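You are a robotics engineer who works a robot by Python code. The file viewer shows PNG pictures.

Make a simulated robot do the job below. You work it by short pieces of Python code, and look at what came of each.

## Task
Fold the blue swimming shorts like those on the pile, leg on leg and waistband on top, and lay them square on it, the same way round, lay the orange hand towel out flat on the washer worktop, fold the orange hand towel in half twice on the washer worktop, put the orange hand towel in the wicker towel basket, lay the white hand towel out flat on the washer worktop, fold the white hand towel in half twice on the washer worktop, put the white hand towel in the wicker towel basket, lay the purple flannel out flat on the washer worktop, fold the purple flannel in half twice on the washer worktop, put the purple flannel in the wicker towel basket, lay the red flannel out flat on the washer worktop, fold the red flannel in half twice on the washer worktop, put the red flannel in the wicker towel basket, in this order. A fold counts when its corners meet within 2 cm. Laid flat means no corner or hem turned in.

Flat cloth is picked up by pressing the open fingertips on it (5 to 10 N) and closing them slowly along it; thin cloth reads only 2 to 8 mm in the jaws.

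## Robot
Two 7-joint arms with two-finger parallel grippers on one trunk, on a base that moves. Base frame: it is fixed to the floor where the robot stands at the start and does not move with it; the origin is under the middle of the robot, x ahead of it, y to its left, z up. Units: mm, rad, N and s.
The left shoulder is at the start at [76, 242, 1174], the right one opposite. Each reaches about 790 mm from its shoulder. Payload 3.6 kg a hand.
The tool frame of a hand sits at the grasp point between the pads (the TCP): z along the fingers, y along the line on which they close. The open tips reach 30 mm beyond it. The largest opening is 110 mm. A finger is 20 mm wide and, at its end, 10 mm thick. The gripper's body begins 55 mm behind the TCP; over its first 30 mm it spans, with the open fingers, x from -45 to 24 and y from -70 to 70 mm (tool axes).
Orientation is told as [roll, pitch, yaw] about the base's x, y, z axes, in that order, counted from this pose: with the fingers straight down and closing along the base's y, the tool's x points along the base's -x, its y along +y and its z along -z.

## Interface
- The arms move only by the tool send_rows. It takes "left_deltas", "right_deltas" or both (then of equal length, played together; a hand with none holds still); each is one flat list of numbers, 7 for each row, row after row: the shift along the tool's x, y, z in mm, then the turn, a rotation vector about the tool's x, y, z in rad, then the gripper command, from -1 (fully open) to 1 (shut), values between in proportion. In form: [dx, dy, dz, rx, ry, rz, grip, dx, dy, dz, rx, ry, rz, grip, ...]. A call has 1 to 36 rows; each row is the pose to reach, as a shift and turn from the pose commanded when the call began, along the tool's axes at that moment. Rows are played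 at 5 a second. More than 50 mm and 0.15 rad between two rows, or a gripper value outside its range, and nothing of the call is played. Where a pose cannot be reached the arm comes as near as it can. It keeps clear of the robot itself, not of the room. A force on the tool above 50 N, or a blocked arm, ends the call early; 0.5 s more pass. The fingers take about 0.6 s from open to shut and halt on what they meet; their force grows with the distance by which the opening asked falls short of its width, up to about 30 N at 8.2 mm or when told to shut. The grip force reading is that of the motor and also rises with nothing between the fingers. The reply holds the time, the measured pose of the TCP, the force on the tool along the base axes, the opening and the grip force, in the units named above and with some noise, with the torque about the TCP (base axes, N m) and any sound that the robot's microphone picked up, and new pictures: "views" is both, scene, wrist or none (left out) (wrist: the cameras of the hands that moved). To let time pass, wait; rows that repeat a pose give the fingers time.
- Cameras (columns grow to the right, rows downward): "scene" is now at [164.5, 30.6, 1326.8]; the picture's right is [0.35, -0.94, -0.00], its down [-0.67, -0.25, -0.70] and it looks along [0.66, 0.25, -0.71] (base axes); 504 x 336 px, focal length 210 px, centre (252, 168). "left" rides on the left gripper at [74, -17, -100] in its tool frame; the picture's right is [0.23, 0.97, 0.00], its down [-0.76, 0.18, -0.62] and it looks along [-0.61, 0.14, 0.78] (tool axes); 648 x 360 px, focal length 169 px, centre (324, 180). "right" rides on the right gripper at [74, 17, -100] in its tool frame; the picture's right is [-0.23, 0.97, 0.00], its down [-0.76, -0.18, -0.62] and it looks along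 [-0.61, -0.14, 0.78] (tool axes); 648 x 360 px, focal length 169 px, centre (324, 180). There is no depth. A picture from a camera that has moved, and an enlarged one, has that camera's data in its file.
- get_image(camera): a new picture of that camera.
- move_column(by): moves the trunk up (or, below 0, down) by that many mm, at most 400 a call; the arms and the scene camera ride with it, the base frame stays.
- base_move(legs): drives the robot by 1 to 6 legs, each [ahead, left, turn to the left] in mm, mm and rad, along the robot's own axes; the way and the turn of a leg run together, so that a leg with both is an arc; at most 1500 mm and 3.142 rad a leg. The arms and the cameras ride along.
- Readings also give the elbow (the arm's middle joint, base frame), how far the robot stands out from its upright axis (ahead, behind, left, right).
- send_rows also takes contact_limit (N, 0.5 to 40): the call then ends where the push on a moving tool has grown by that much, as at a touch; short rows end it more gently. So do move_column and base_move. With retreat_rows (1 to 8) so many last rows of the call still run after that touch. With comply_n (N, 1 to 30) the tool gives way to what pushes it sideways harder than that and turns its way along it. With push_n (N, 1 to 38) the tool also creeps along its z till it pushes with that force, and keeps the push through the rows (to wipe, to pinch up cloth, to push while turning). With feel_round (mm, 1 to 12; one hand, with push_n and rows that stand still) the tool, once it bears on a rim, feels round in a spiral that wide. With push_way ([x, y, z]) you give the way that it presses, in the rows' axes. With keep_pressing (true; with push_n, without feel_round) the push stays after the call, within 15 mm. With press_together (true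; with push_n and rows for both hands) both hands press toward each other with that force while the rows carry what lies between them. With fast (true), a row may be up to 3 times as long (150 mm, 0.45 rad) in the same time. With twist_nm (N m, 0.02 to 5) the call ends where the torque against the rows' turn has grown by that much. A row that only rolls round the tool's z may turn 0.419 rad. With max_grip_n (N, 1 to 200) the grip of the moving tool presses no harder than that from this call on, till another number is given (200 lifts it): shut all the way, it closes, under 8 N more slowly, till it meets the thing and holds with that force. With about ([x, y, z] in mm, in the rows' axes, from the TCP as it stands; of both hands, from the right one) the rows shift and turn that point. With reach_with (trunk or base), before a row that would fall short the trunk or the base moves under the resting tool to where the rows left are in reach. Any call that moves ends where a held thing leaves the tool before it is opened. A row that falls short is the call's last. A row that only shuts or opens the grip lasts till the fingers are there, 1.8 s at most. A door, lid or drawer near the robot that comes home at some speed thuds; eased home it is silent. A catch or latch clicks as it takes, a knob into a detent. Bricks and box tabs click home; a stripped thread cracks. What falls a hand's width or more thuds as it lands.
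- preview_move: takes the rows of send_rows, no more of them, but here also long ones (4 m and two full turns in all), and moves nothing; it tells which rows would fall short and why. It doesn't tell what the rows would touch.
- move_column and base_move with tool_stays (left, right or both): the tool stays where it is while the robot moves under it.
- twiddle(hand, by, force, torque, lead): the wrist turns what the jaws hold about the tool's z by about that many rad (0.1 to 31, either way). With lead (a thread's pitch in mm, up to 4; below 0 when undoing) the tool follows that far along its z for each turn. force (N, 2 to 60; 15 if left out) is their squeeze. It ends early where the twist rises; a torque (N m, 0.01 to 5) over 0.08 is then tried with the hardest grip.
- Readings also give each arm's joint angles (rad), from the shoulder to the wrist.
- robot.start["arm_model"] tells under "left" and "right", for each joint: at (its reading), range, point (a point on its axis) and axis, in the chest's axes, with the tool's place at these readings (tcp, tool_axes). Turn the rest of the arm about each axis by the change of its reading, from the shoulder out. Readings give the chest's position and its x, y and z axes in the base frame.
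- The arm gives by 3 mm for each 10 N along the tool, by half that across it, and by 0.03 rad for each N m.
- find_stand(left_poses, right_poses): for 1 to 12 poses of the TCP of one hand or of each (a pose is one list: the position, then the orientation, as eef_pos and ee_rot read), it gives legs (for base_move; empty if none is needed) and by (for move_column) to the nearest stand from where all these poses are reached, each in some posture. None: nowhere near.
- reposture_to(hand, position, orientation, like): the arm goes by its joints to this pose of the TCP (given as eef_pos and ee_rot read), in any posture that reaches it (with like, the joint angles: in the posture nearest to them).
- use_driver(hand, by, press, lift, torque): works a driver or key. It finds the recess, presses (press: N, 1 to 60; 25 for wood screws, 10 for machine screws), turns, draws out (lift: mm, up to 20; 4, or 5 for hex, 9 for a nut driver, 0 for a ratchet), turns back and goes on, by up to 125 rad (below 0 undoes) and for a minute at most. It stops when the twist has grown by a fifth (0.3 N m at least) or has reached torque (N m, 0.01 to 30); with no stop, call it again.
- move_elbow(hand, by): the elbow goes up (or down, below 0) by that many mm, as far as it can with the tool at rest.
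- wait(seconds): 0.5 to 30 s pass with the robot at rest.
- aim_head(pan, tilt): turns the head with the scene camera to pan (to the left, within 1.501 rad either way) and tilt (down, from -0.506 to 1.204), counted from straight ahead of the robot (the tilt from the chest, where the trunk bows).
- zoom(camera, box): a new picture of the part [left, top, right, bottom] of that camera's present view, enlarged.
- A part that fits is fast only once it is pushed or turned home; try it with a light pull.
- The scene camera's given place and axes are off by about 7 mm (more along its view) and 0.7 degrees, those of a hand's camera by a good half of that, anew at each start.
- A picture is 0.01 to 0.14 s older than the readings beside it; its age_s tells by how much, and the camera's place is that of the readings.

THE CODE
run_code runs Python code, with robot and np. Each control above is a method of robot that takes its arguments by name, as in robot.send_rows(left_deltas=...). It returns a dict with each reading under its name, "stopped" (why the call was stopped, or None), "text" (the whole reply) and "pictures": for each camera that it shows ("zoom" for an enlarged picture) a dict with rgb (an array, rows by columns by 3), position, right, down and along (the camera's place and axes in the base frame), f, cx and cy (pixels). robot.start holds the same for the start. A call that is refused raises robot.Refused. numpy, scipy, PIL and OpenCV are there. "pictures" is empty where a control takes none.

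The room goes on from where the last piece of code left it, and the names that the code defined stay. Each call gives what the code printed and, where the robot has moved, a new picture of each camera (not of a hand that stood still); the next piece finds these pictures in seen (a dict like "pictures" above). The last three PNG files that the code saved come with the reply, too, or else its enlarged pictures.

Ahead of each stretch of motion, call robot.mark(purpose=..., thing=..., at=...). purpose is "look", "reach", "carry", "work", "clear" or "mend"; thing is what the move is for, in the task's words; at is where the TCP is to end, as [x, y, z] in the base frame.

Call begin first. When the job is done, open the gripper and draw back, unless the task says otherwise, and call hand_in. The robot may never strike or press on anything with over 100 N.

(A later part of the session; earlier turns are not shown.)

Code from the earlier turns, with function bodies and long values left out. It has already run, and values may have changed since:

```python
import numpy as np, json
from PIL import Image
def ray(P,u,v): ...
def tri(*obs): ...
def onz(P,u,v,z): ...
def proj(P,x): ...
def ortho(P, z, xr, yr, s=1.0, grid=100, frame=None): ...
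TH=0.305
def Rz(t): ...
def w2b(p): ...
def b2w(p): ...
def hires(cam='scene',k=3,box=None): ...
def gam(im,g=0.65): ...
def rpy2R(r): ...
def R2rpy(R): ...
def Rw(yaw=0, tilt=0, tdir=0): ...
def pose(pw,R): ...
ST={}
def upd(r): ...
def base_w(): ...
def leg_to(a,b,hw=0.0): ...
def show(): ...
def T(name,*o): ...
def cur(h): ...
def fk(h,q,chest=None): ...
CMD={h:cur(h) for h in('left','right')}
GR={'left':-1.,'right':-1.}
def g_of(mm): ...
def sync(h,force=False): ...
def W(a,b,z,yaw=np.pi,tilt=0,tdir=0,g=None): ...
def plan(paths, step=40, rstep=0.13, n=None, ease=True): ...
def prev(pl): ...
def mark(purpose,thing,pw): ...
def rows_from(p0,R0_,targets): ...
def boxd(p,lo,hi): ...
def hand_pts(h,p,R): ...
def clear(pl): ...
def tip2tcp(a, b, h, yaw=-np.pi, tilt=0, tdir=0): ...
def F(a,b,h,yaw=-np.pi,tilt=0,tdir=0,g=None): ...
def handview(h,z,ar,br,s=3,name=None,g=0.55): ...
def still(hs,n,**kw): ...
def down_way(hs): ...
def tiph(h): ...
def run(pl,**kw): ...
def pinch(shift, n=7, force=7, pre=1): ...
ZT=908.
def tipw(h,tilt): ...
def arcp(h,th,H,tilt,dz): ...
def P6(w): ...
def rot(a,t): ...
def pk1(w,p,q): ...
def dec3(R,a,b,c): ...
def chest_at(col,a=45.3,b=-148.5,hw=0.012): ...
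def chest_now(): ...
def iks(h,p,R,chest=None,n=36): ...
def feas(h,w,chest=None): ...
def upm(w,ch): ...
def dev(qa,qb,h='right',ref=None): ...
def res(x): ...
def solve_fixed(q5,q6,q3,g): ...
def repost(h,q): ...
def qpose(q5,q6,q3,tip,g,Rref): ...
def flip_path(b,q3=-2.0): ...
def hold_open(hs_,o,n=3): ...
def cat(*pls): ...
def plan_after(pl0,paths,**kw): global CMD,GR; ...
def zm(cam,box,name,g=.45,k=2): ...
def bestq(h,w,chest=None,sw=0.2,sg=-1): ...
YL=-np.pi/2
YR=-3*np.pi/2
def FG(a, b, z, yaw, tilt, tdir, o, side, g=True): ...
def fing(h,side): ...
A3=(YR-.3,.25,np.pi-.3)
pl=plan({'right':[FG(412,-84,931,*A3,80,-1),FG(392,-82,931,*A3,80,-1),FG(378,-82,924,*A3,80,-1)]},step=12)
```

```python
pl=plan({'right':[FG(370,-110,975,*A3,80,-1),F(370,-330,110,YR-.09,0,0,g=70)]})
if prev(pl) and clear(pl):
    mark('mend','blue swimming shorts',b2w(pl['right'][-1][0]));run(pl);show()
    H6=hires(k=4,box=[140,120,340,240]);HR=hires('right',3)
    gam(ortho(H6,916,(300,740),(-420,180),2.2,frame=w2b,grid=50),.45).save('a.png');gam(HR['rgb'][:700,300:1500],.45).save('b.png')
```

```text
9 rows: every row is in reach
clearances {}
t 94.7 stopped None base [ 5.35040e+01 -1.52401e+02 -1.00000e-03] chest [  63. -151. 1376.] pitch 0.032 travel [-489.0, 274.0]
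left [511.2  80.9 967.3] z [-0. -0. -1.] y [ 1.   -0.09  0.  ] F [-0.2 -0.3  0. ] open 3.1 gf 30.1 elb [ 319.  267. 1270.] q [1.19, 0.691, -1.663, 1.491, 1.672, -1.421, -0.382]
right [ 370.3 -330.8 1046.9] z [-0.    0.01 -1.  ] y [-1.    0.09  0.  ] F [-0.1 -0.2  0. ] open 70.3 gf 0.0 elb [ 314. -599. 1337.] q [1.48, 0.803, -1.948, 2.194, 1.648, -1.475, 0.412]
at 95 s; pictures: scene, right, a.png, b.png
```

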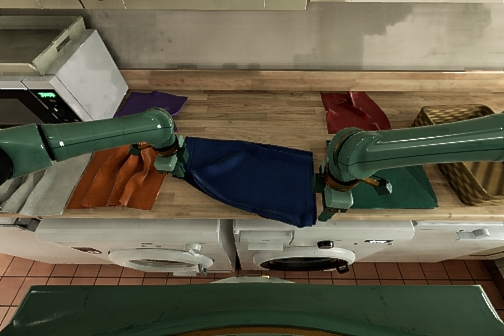

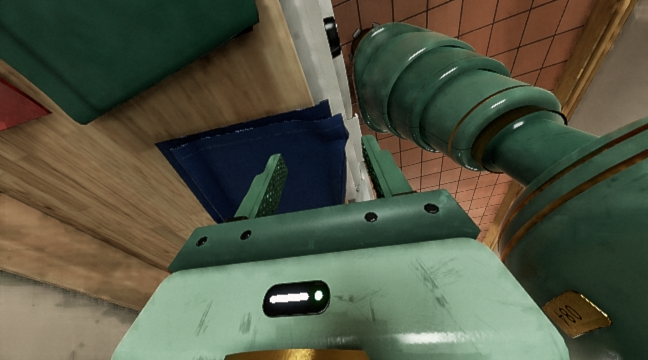

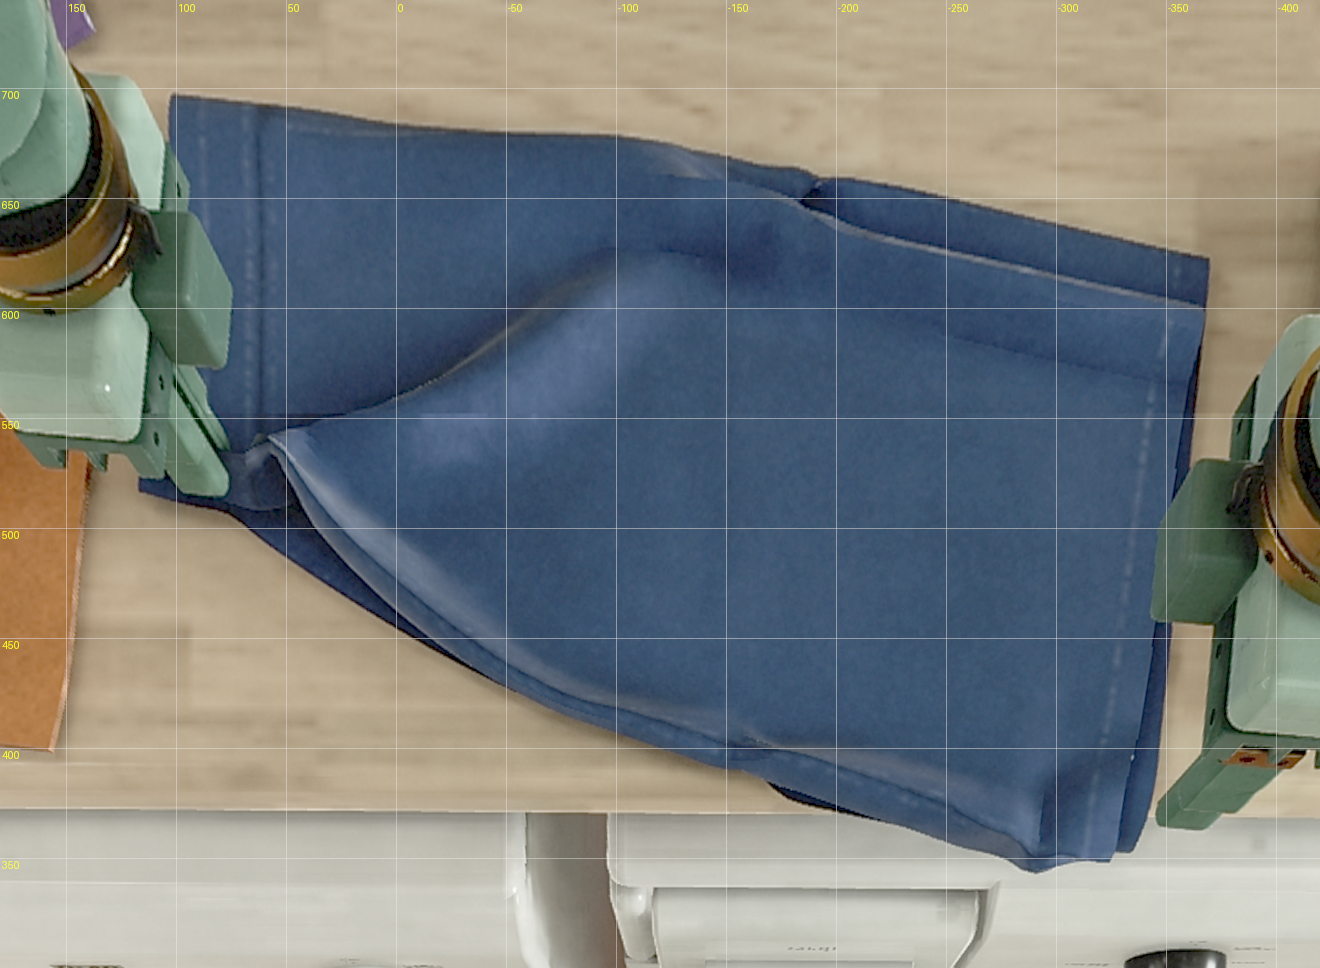

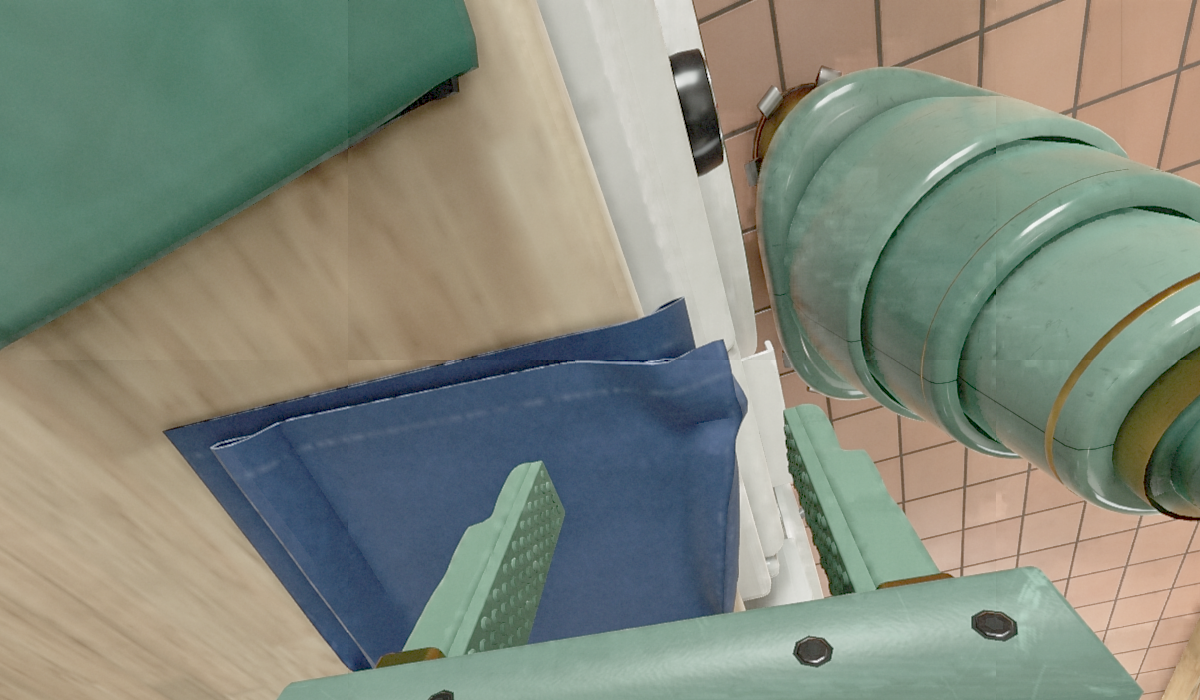

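```python
def slide(d,n=6,force=3,pre=2,post=1,g=None,**kw):
    pl={}
    for h,s in d.items():
        p,R=CMD[h];v=w2b([s[0],s[1],0]);g0=GR[h];g1=g0 if g is None or h not in g else g_of(g[h])
        pl[h]=[(p,R,g0)]*pre+[(p+v*(i+1)/n,R,g0+(g1-g0)*(i+1)/n) for i in range(n)]+[(p+v,R,g1)]*post
    return run(pl,push_n=force,push_way=down_way(list(d)),**kw)
A4=(-np.pi-.27,.25,-.27)
pl=plan({'right':[F(540,-300,85,-np.pi-.6,.15,-.27,g=90),F(594,-292,45,*A4,g=100),F(596,-293,16,*A4,g=100)]},step=35)
if prev(pl) and clear(pl):
    mark('mend','blue swimming shorts',b2w(pl['right'][-1][0]));run(pl)
    r=run(still(['right'],4),push_n=3,push_way=down_way(['right']));show();print(tiph('right'))
    HRa=hires('right',2)
    r=slide({'right':(18,-2)},pre=0);show()
    HRb=hires('right',2)
    gam(ortho(HRa,915,(540,720),(-420,-120),3,frame=w2b,grid=20),.45).save('a.png');gam(ortho(HRb,915,(540,720),(-420,-120),3,frame=w2b,grid=20),.45).save('b.png')
    zm('scene',[160,125,330,240],'c.png')
```

```text
14 rows: every row is in reach
clearances {}
t 98.9 stopped None base [ 5.35040e+01 -1.52401e+02 -1.00000e-03] chest [  62. -151. 1376.] pitch 0.031 travel [-489.0, 274.0]
left [511.2  80.8 967.4] z [-0. -0. -1.] y [ 1.   -0.09  0.  ] F [-0.2 -0.2  0. ] open 3.1 gf 30.0 elb [ 319.  267. 1270.] q [1.19, 0.689, -1.663, 1.491, 1.672, -1.419, -0.382]
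right [ 596.  -294.5  949.8] z [ 0.24 -0.06 -0.97] y [-0.27 -0.96 -0.  ] F [0.9 0.1 2.7] open 99.3 gf 0.0 elb [ 363. -465. 1260.] q [1.229, 0.321, -1.77, 1.124, 1.452, -1.236, -1.524]
10.755324475619432
t 100.5 stopped None base [ 5.34740e+01 -1.52496e+02 -1.00000e-03] chest [  62. -151. 1376.] pitch 0.031 travel [-489.0, 274.0]
left [511.   80.9 967.4] z [-0. -0. -1.] y [ 1.   -0.09  0.  ] F [-0.1 -0.3  0. ] open 3.1 gf 30.4 elb [ 319.  267. 1270.] q [1.19, 0.689, -1.663, 1.491, 1.672, -1.419, -0.382]
right [ 612.8 -296.   949.7] z [ 0.23 -0.06 -0.97] y [-0.27 -0.96 -0.  ] F [-1.7  0.7  2.7] open 99.3 gf 0.3 elb [ 365. -451. 1257.] q [1.222, 0.276, -1.744, 1.002, 1.485, -1.222, -1.62]
at 101 s; pictures: scene, right, a.png, b.png, c.png
```

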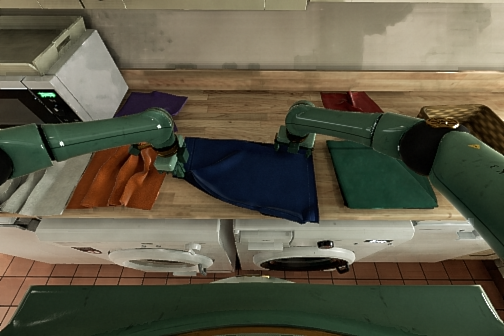

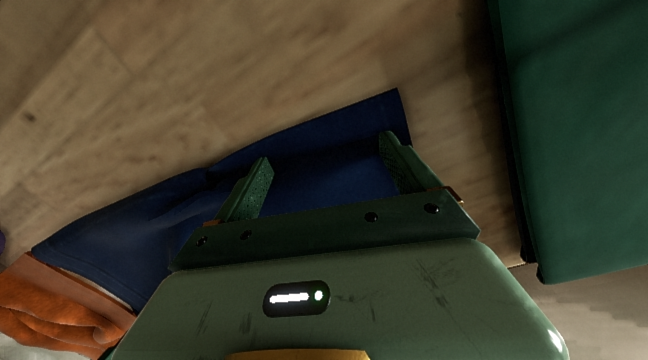

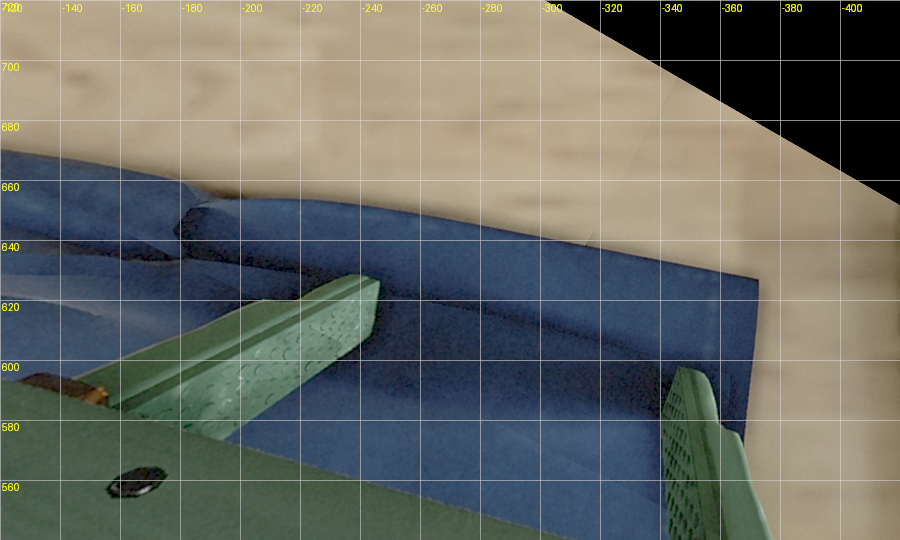

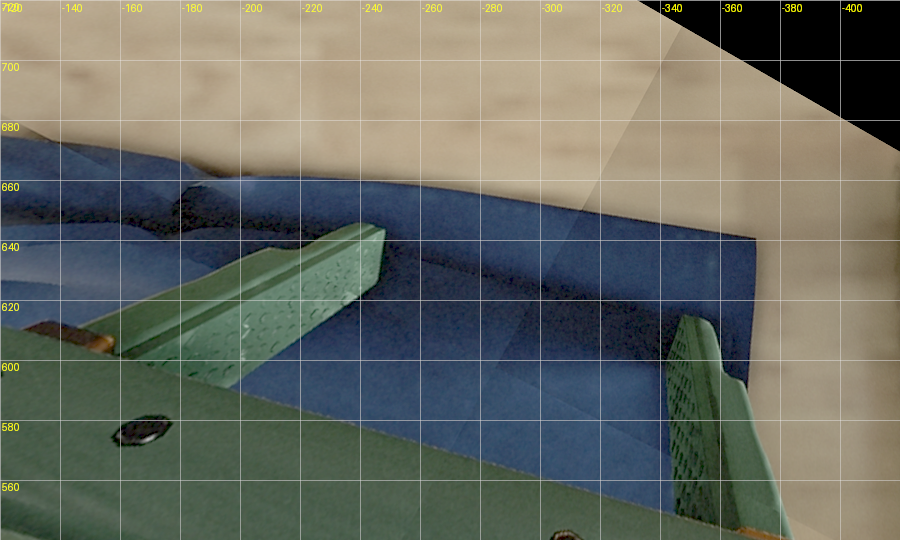

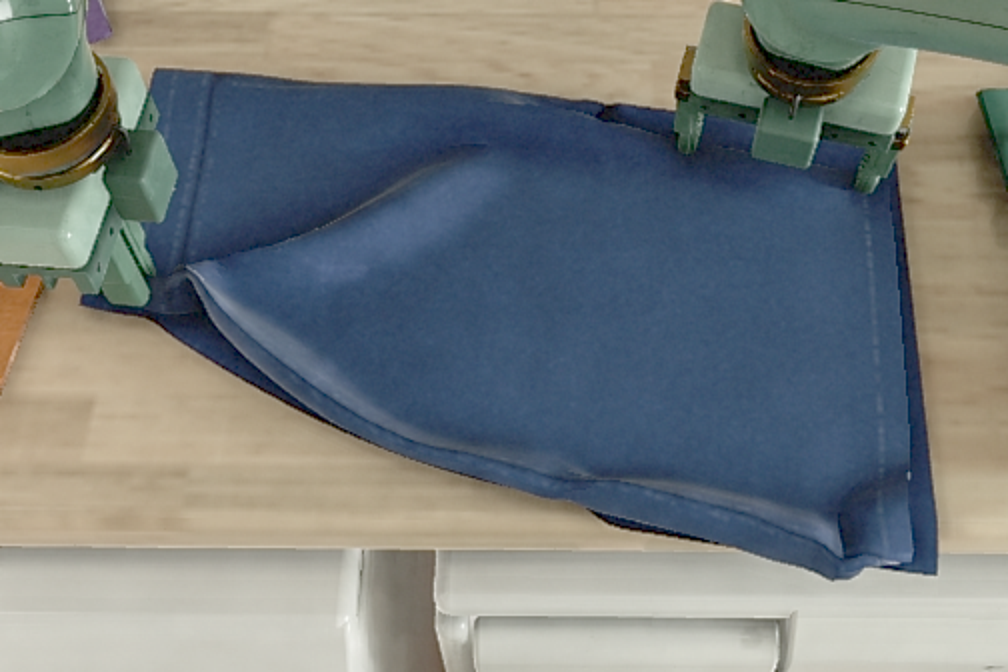

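```python
gam(HR['rgb'][270:520,430:1090],.4).resize((1650,625),Image.BICUBIC).save('a.png')
zm('scene',[280,195,325,232],'b.png',k=2.4)
for n,p,q in (('top outer',(1023,341),None),('low outer',(983,298),None),('top inner',(513,445),None),('low inner',(464,432),None)):
    print(n,[b2w(onz(HR,*p,z)).round().tolist() for z in(905,915,925,935)])
```

```text
top outer [[348.0, -323.0, 905.0], [348.0, -327.0, 915.0], [348.0, -330.0, 925.0], [348.0, -333.0, 935.0]]
low outer [[360.0, -347.0, 905.0], [359.0, -349.0, 915.0], [359.0, -352.0, 925.0], [358.0, -354.0, 935.0]]
top inner [[616.0, -358.0, 905.0], [605.0, -360.0, 915.0], [594.0, -362.0, 925.0], [583.0, -363.0, 935.0]]
low inner [[633.0, -372.0, 905.0], [622.0, -373.0, 915.0], [610.0, -374.0, 925.0], [598.0, -376.0, 935.0]]
at 101 s; pictures: a.png, b.png
```

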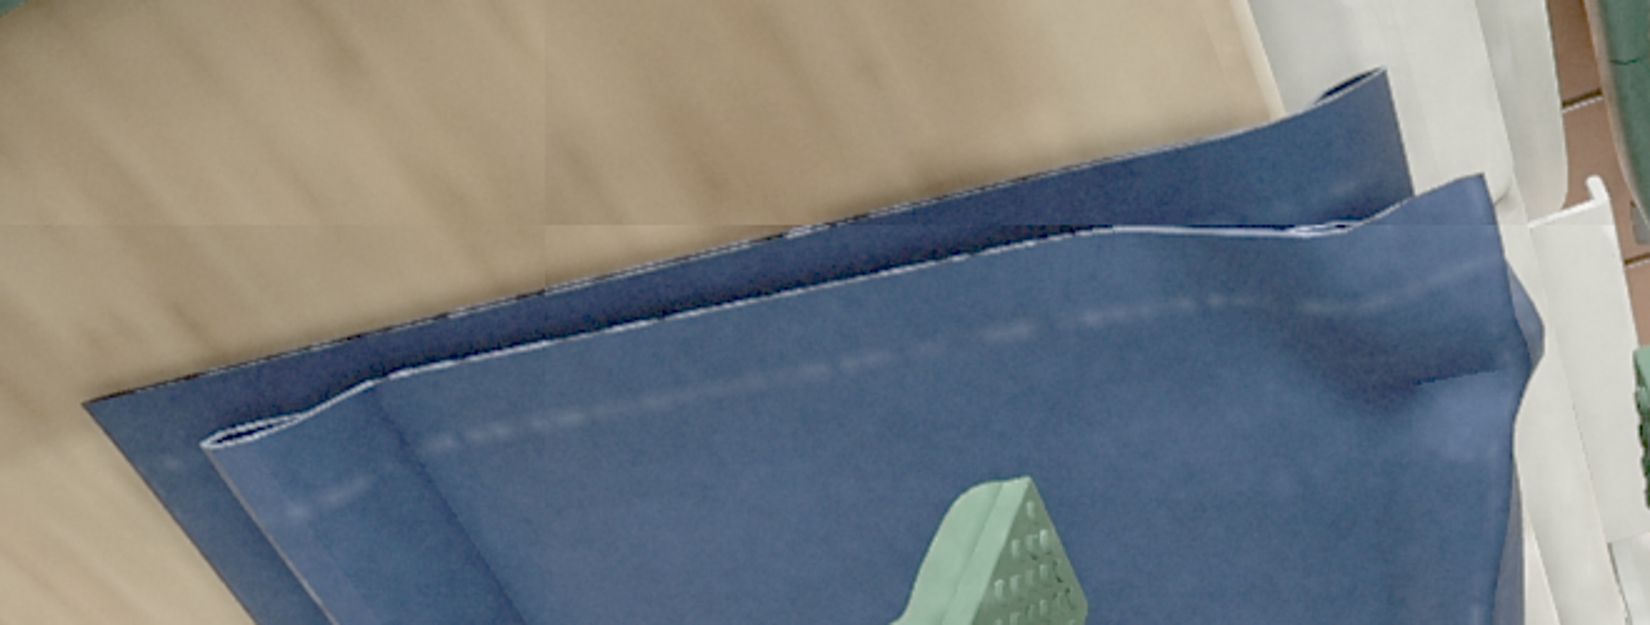

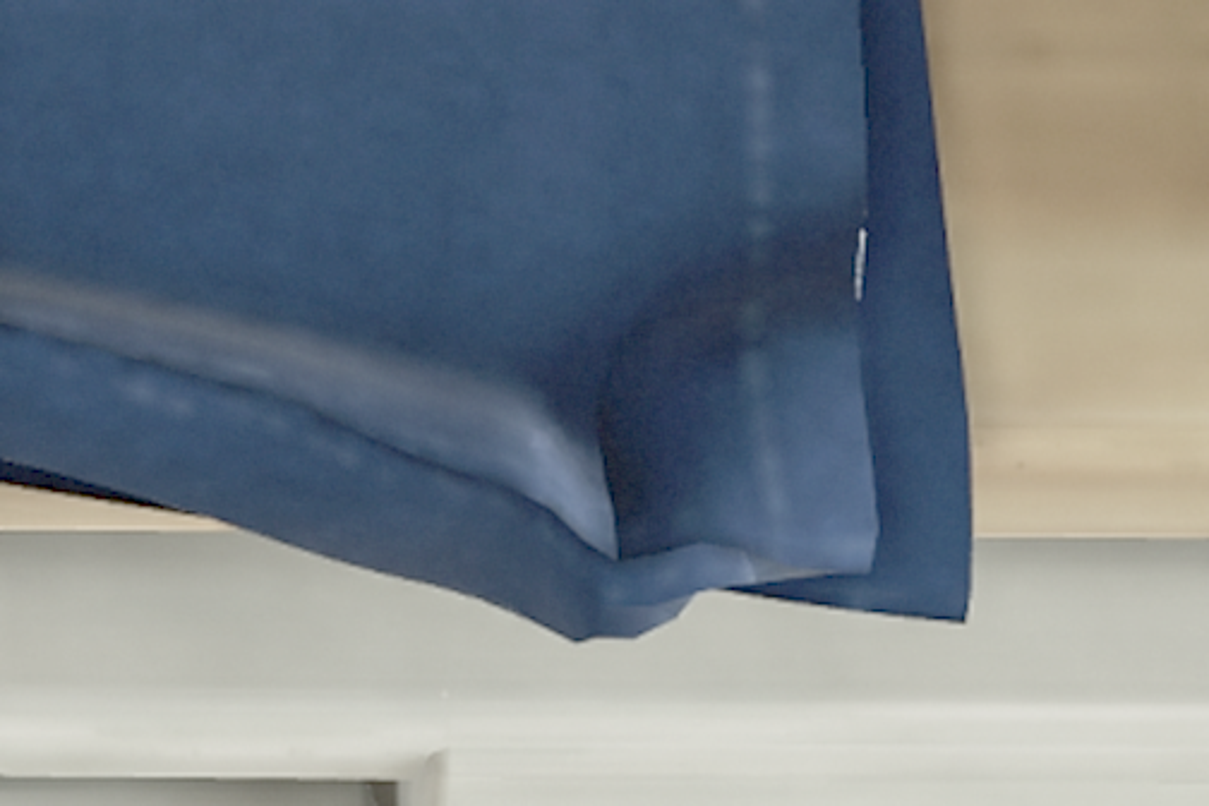

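```python
pl=plan({'right':[F(605,-295,45,*A4,g=95),F(480,-280,70,-np.pi-1.0,.1,-.27,g=70),F(382,-268,52,YR-.2,0,0,g=56)]},step=35)
if prev(pl) and clear(pl):
    mark('mend','blue swimming shorts',b2w(pl['right'][-1][0]));run(pl);show()
    HR=hires('right',3);H6=hires(k=4,box=[140,120,340,240])
    gam(ortho(H6,920,(300,740),(-420,180),2.2,frame=w2b,grid=50),.45).save('a.png');ZA=zm('right',[220,40,430,210],'b.png')
    gam(ortho(HR,932,(320,460),(-380,-200),5,frame=w2b,grid=20),.45).save('c.png')
```

```text
15 rows: every row is in reach
clearances {}
t 103.9 stopped None base [ 5.34740e+01 -1.52496e+02 -1.00000e-03] chest [  63. -151. 1376.] pitch 0.032 travel [-489.0, 274.0]
left [511.2  80.6 967.4] z [-0. -0. -1.] y [ 1.   -0.09  0.  ] F [-0.1 -0.4  0. ] open 3.1 gf 30.0 elb [ 319.  267. 1270.] q [1.192, 0.691, -1.663, 1.492, 1.674, -1.421, -0.38]
right [ 383.  -269.2  988.4] z [ 0.  0. -1.] y [-0.98  0.2  -0.  ] F [ 0.6 -0.2  0.1] open 56.3 gf 0.1 elb [ 342. -537. 1281.] q [1.286, 0.569, -1.883, 1.977, 1.538, -1.484, 0.581]
at 104 s; pictures: scene, right, a.png, b.png, c.png
```

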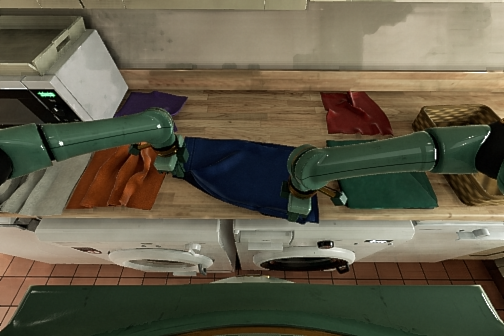

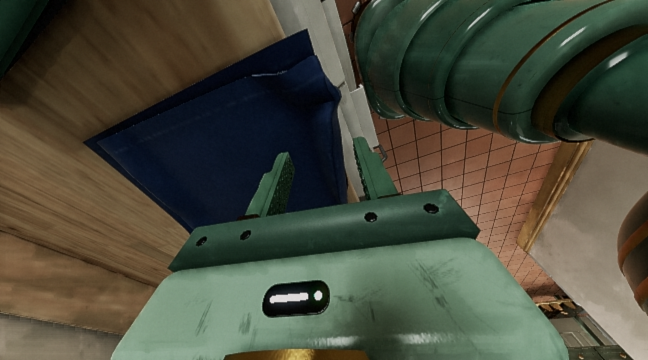

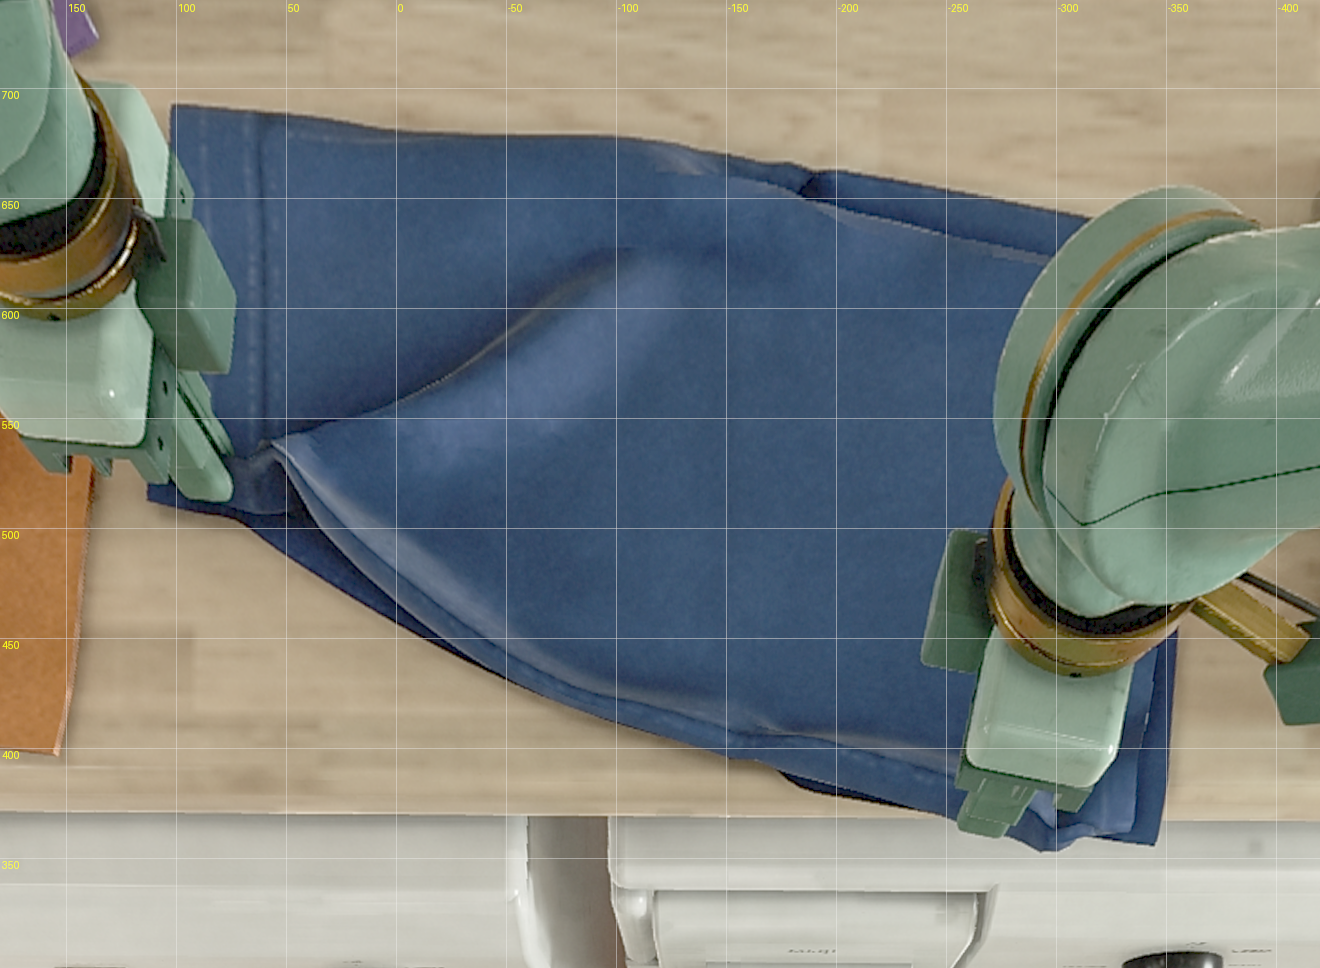

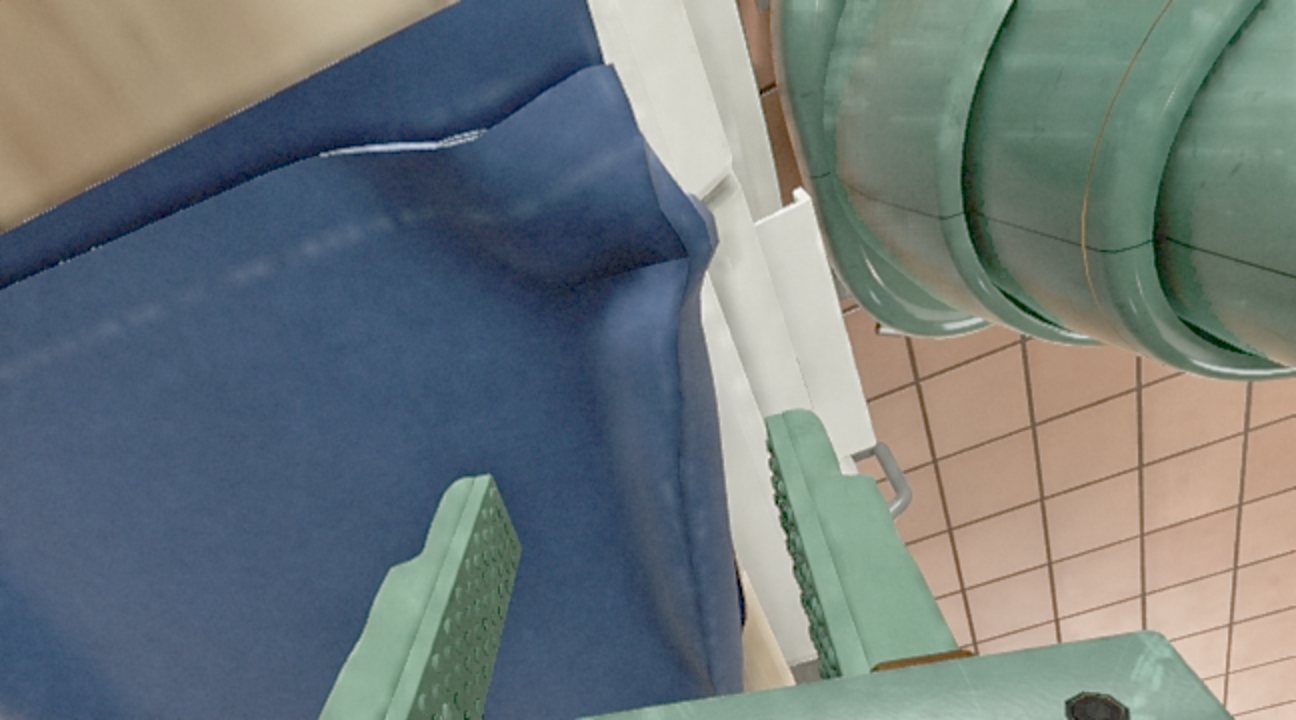

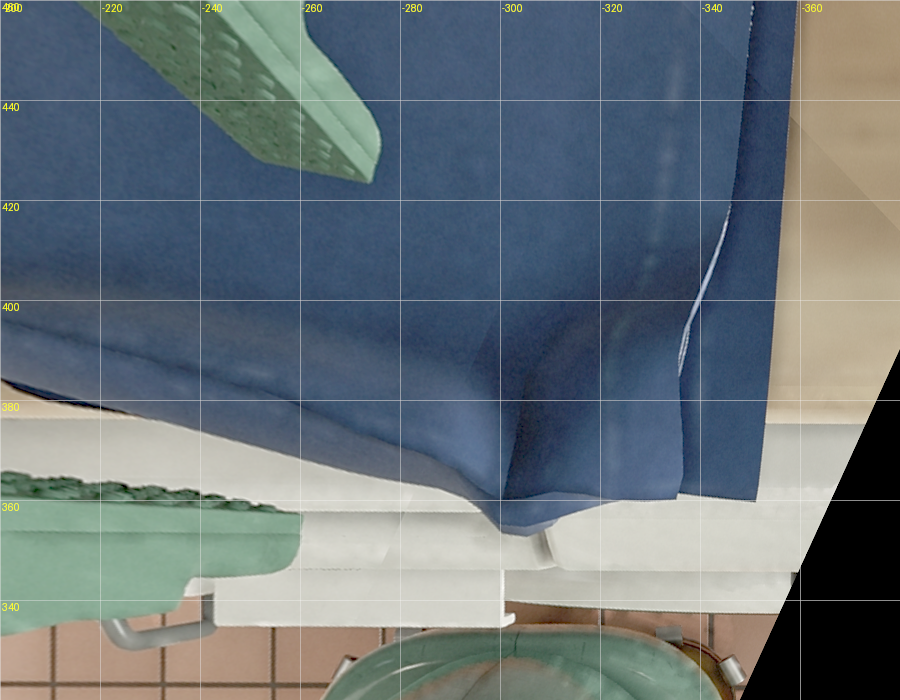

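```python
pl=plan({'right':[F(373,-274,17,YR-.2,0,0,g=52)]},step=18)
pl=cat(pl,{'right':[(w2b([a,-273,955]),pl['right'][-1][1],g_of(o)) for a,o in((372,40),(371,28),(370,15),(369,0),(369,0))]})
run(pl);show();zm('right',[220,40,430,210],'b.png')
```

```text
t 106.4 stopped None base [ 5.35040e+01 -1.52401e+02 -1.00000e-03] chest [  63. -151. 1376.] pitch 0.032 travel [-489.0, 274.0]
left [511.1  80.7 967.4] z [-0. -0. -1.] y [ 1.   -0.09  0.  ] F [-0.2 -0.3  0. ] open 3.1 gf 30.3 elb [ 319.  267. 1270.] q [1.192, 0.691, -1.663, 1.492, 1.674, -1.421, -0.38]
right [ 370.5 -274.1  953.8] z [ 0.  0. -1.] y [-0.98  0.2   0.  ] F [0.4 0.2 0. ] open 2.4 gf 29.6 elb [ 334. -538. 1259.] q [1.204, 0.567, -1.908, 1.939, 1.436, -1.433, 0.565]
at 106 s; pictures: scene, right, b.png
```

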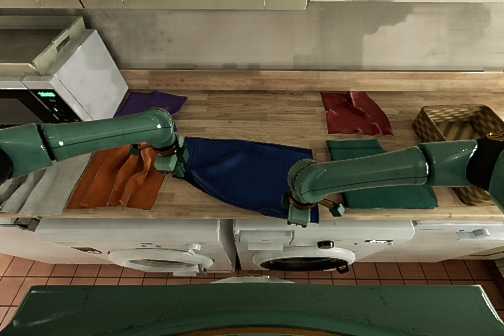

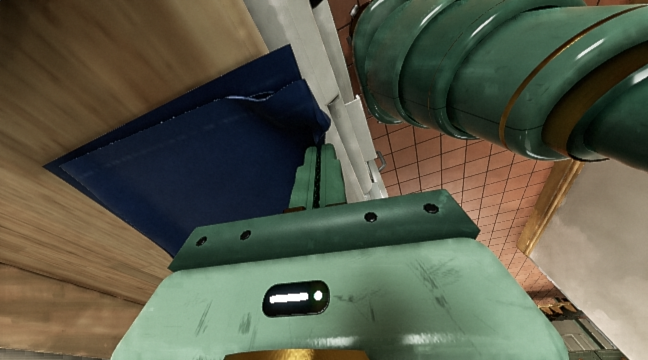

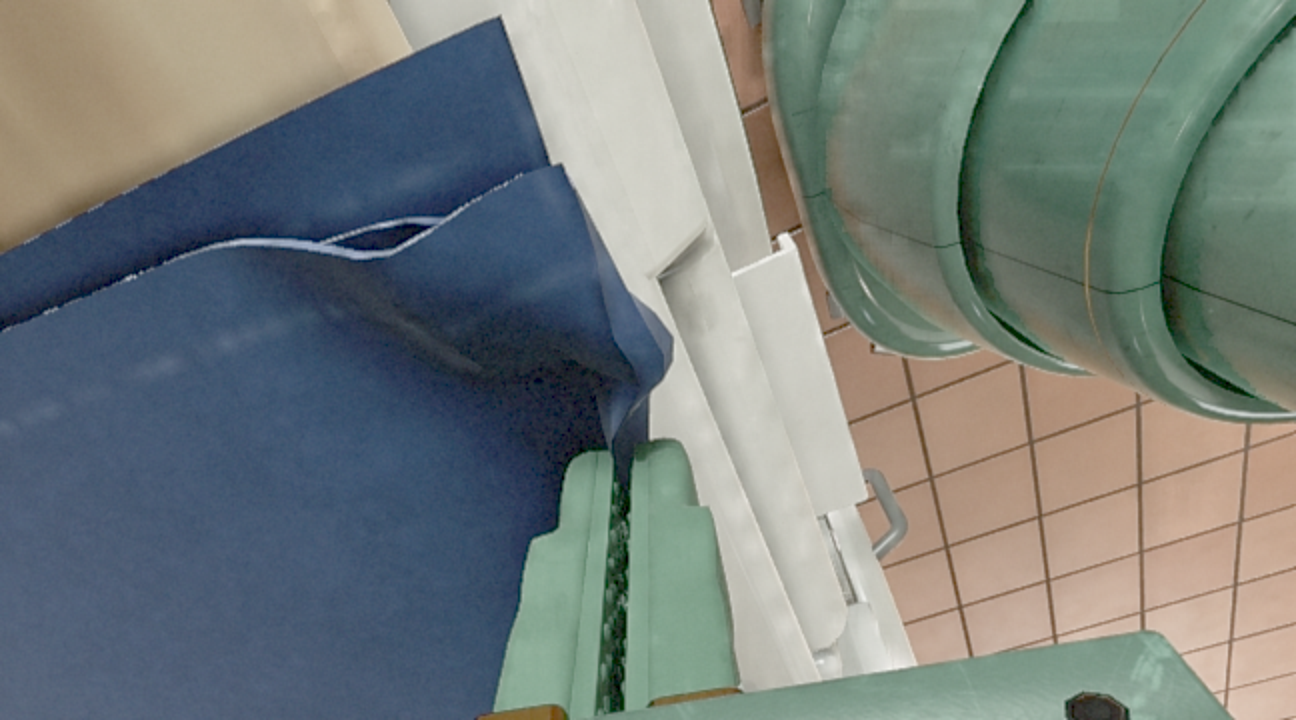

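```python
def E(a,b,h,yaw,tilt=0,tdir=0,g=None):
    # fingertip centre at (a,b), h above the worktop
    R=Rz(-TH)@Rw(yaw,tilt,tdir);p=np.array([a,b,ZT+h])-30*R[:,2]
    return W(*p,yaw,tilt,tdir,None if g is None else g_of(g))
def tipc(h):
    p,R=cur(h);x=b2w(p+30*R[:,2]);x[2]-=ZT;return x.round(1)
yl,yr,td=YL-.07,YR-.12,-.07
pl=plan({'left':[E(532,92,80,yl,.2,td),E(580,100,132,yl,.45,td),E(650,97,170,yl,.62,td),E(722,93,178,yl,.7,td)],
         'right':[E(398,-277,88,yr,.15,td),E(462,-280,178,yr,.4,td),E(552,-284,250,yr,.6,td),E(640,-287,286,yr,.7,td)]},step=30)
if prev(pl) and clear(pl):
    mark('mend','blue swimming shorts',b2w(pl['right'][-1][0]));run(pl);show();print(tipc('left'),tipc('right'))
    zm('scene',[150,90,350,240],'a.png',k=2.4);HR=hires('right',2);gam(HR['rgb'],.45).save('b.png');HL=hires('left',2);gam(HL['rgb'],.45).save('c.png')
```

```text
15 rows: every row is in reach
clearances {('left', 'knobs'): 51, ('right', 'cupboard'): 32}
t 110.3 stopped None base [ 5.34740e+01 -1.52496e+02 -1.00000e-03] chest [  63. -151. 1376.] pitch 0.032 travel [-489.0, 274.0]
left [ 703.9   94.6 1109.2] z [ 0.64 -0.05 -0.77] y [ 0.76 -0.05  0.64] F [-0.1 -0.8 -0.8] open 3.1 gf 29.9 elb [ 340.  256. 1304.] q [1.323, 0.649, -1.497, 1.304, 1.164, -1.014, -0.497]
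right [ 621.3 -286.1 1215.5] z [ 0.64 -0.04 -0.76] y [-0.76  0.11 -0.65] F [-0.   0.2 -0.5] open 2.3 gf 29.9 elb [ 362. -532. 1383.] q [1.641, 0.553, -1.665, 1.74, 1.358, -1.553, 0.314]
[723.1  93.2 178.2] [ 640.6 -287.3  284.6]
at 113 s; pictures: scene, right, left, a.png, b.png, c.png
```

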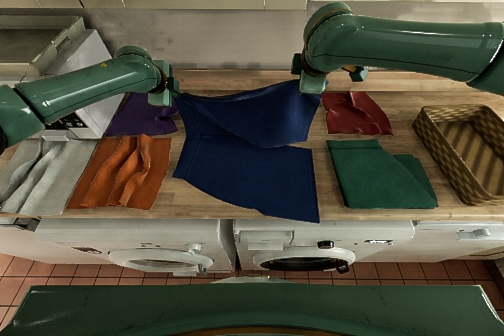

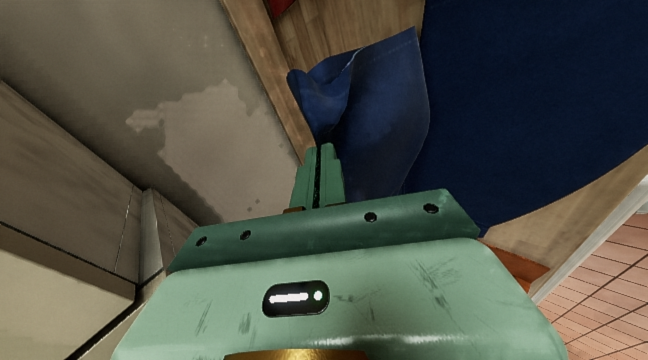

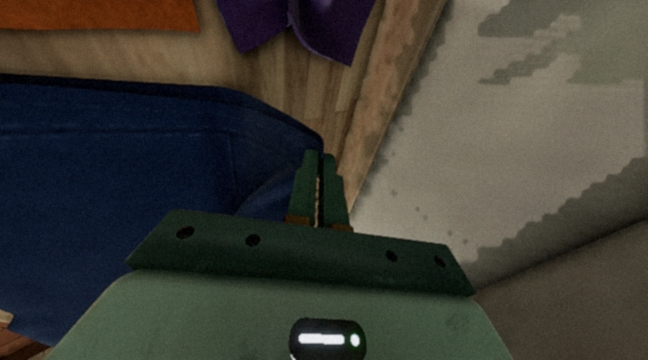

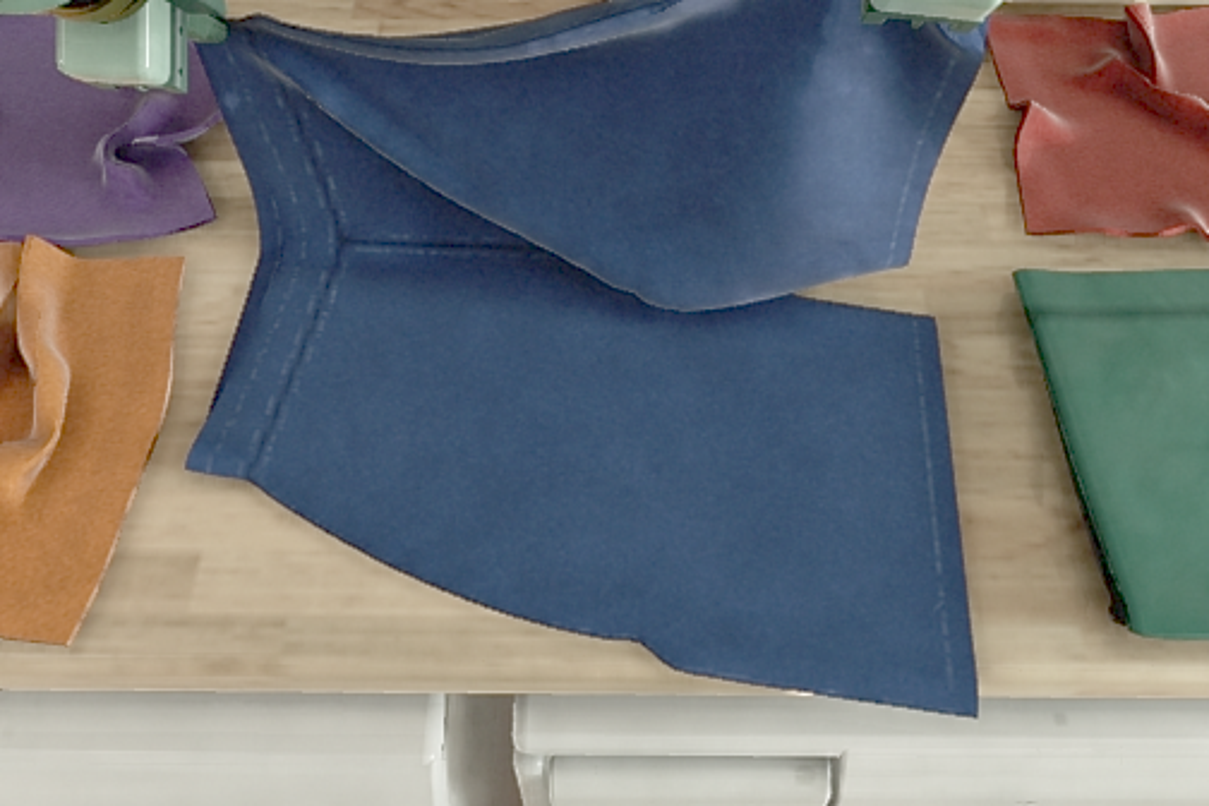

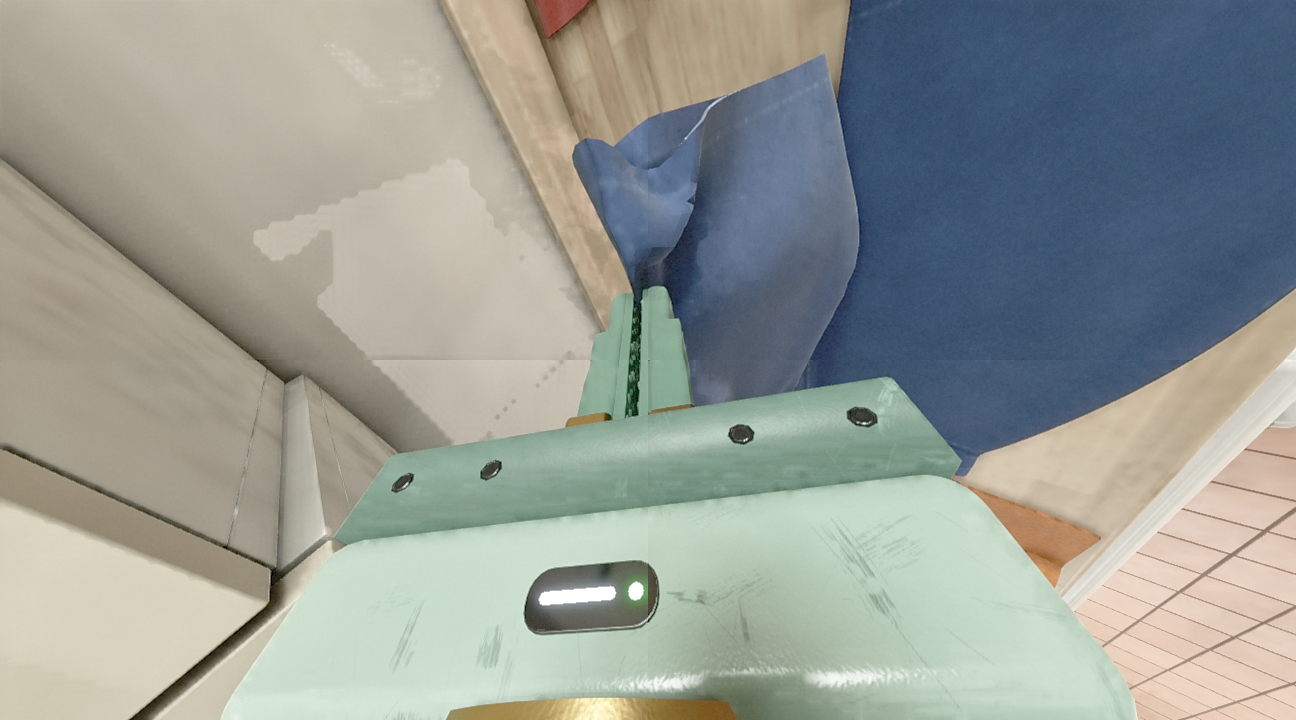

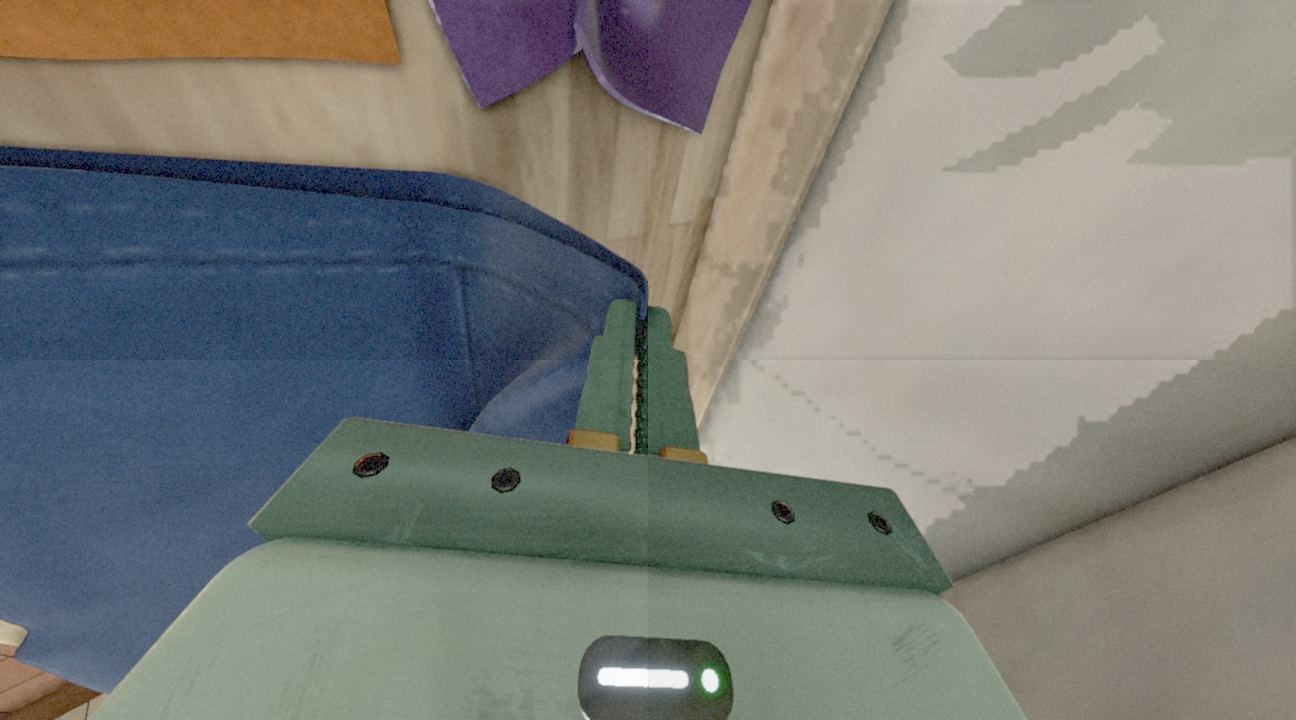

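```python
ZS=zm('scene',[150,90,350,240],'a.png',k=2.4)
T('top inner corner',(ZS,908,265),(HR,825,55))
T('bulge',(ZS,680,311),(HR,858,240))
print('low inner',b2w(onz(ZS,934,317,912)).round(),'low outer',b2w(onz(ZS,977,716,908)).round(),'low wb',b2w(onz(ZS,187,468,918)).round(),'seam',b2w(onz(ZS,342,245,914)).round(),b2w(onz(ZS,545,247,914)).round())
zm('right',[330,0,460,200],'b.png')
```

```text
top inner corner [ 649. -344.  953.] [0.6 0.6]
bulge [ 635. -195.  923.] [0. 0.]
low inner [ 639. -369.  912.] low outer [ 361. -350.  908.] low wb [514. 114. 918.] seam [703.  44. 914.] [ 701. -101.  914.]
at 113 s; pictures: a.png, b.png
```

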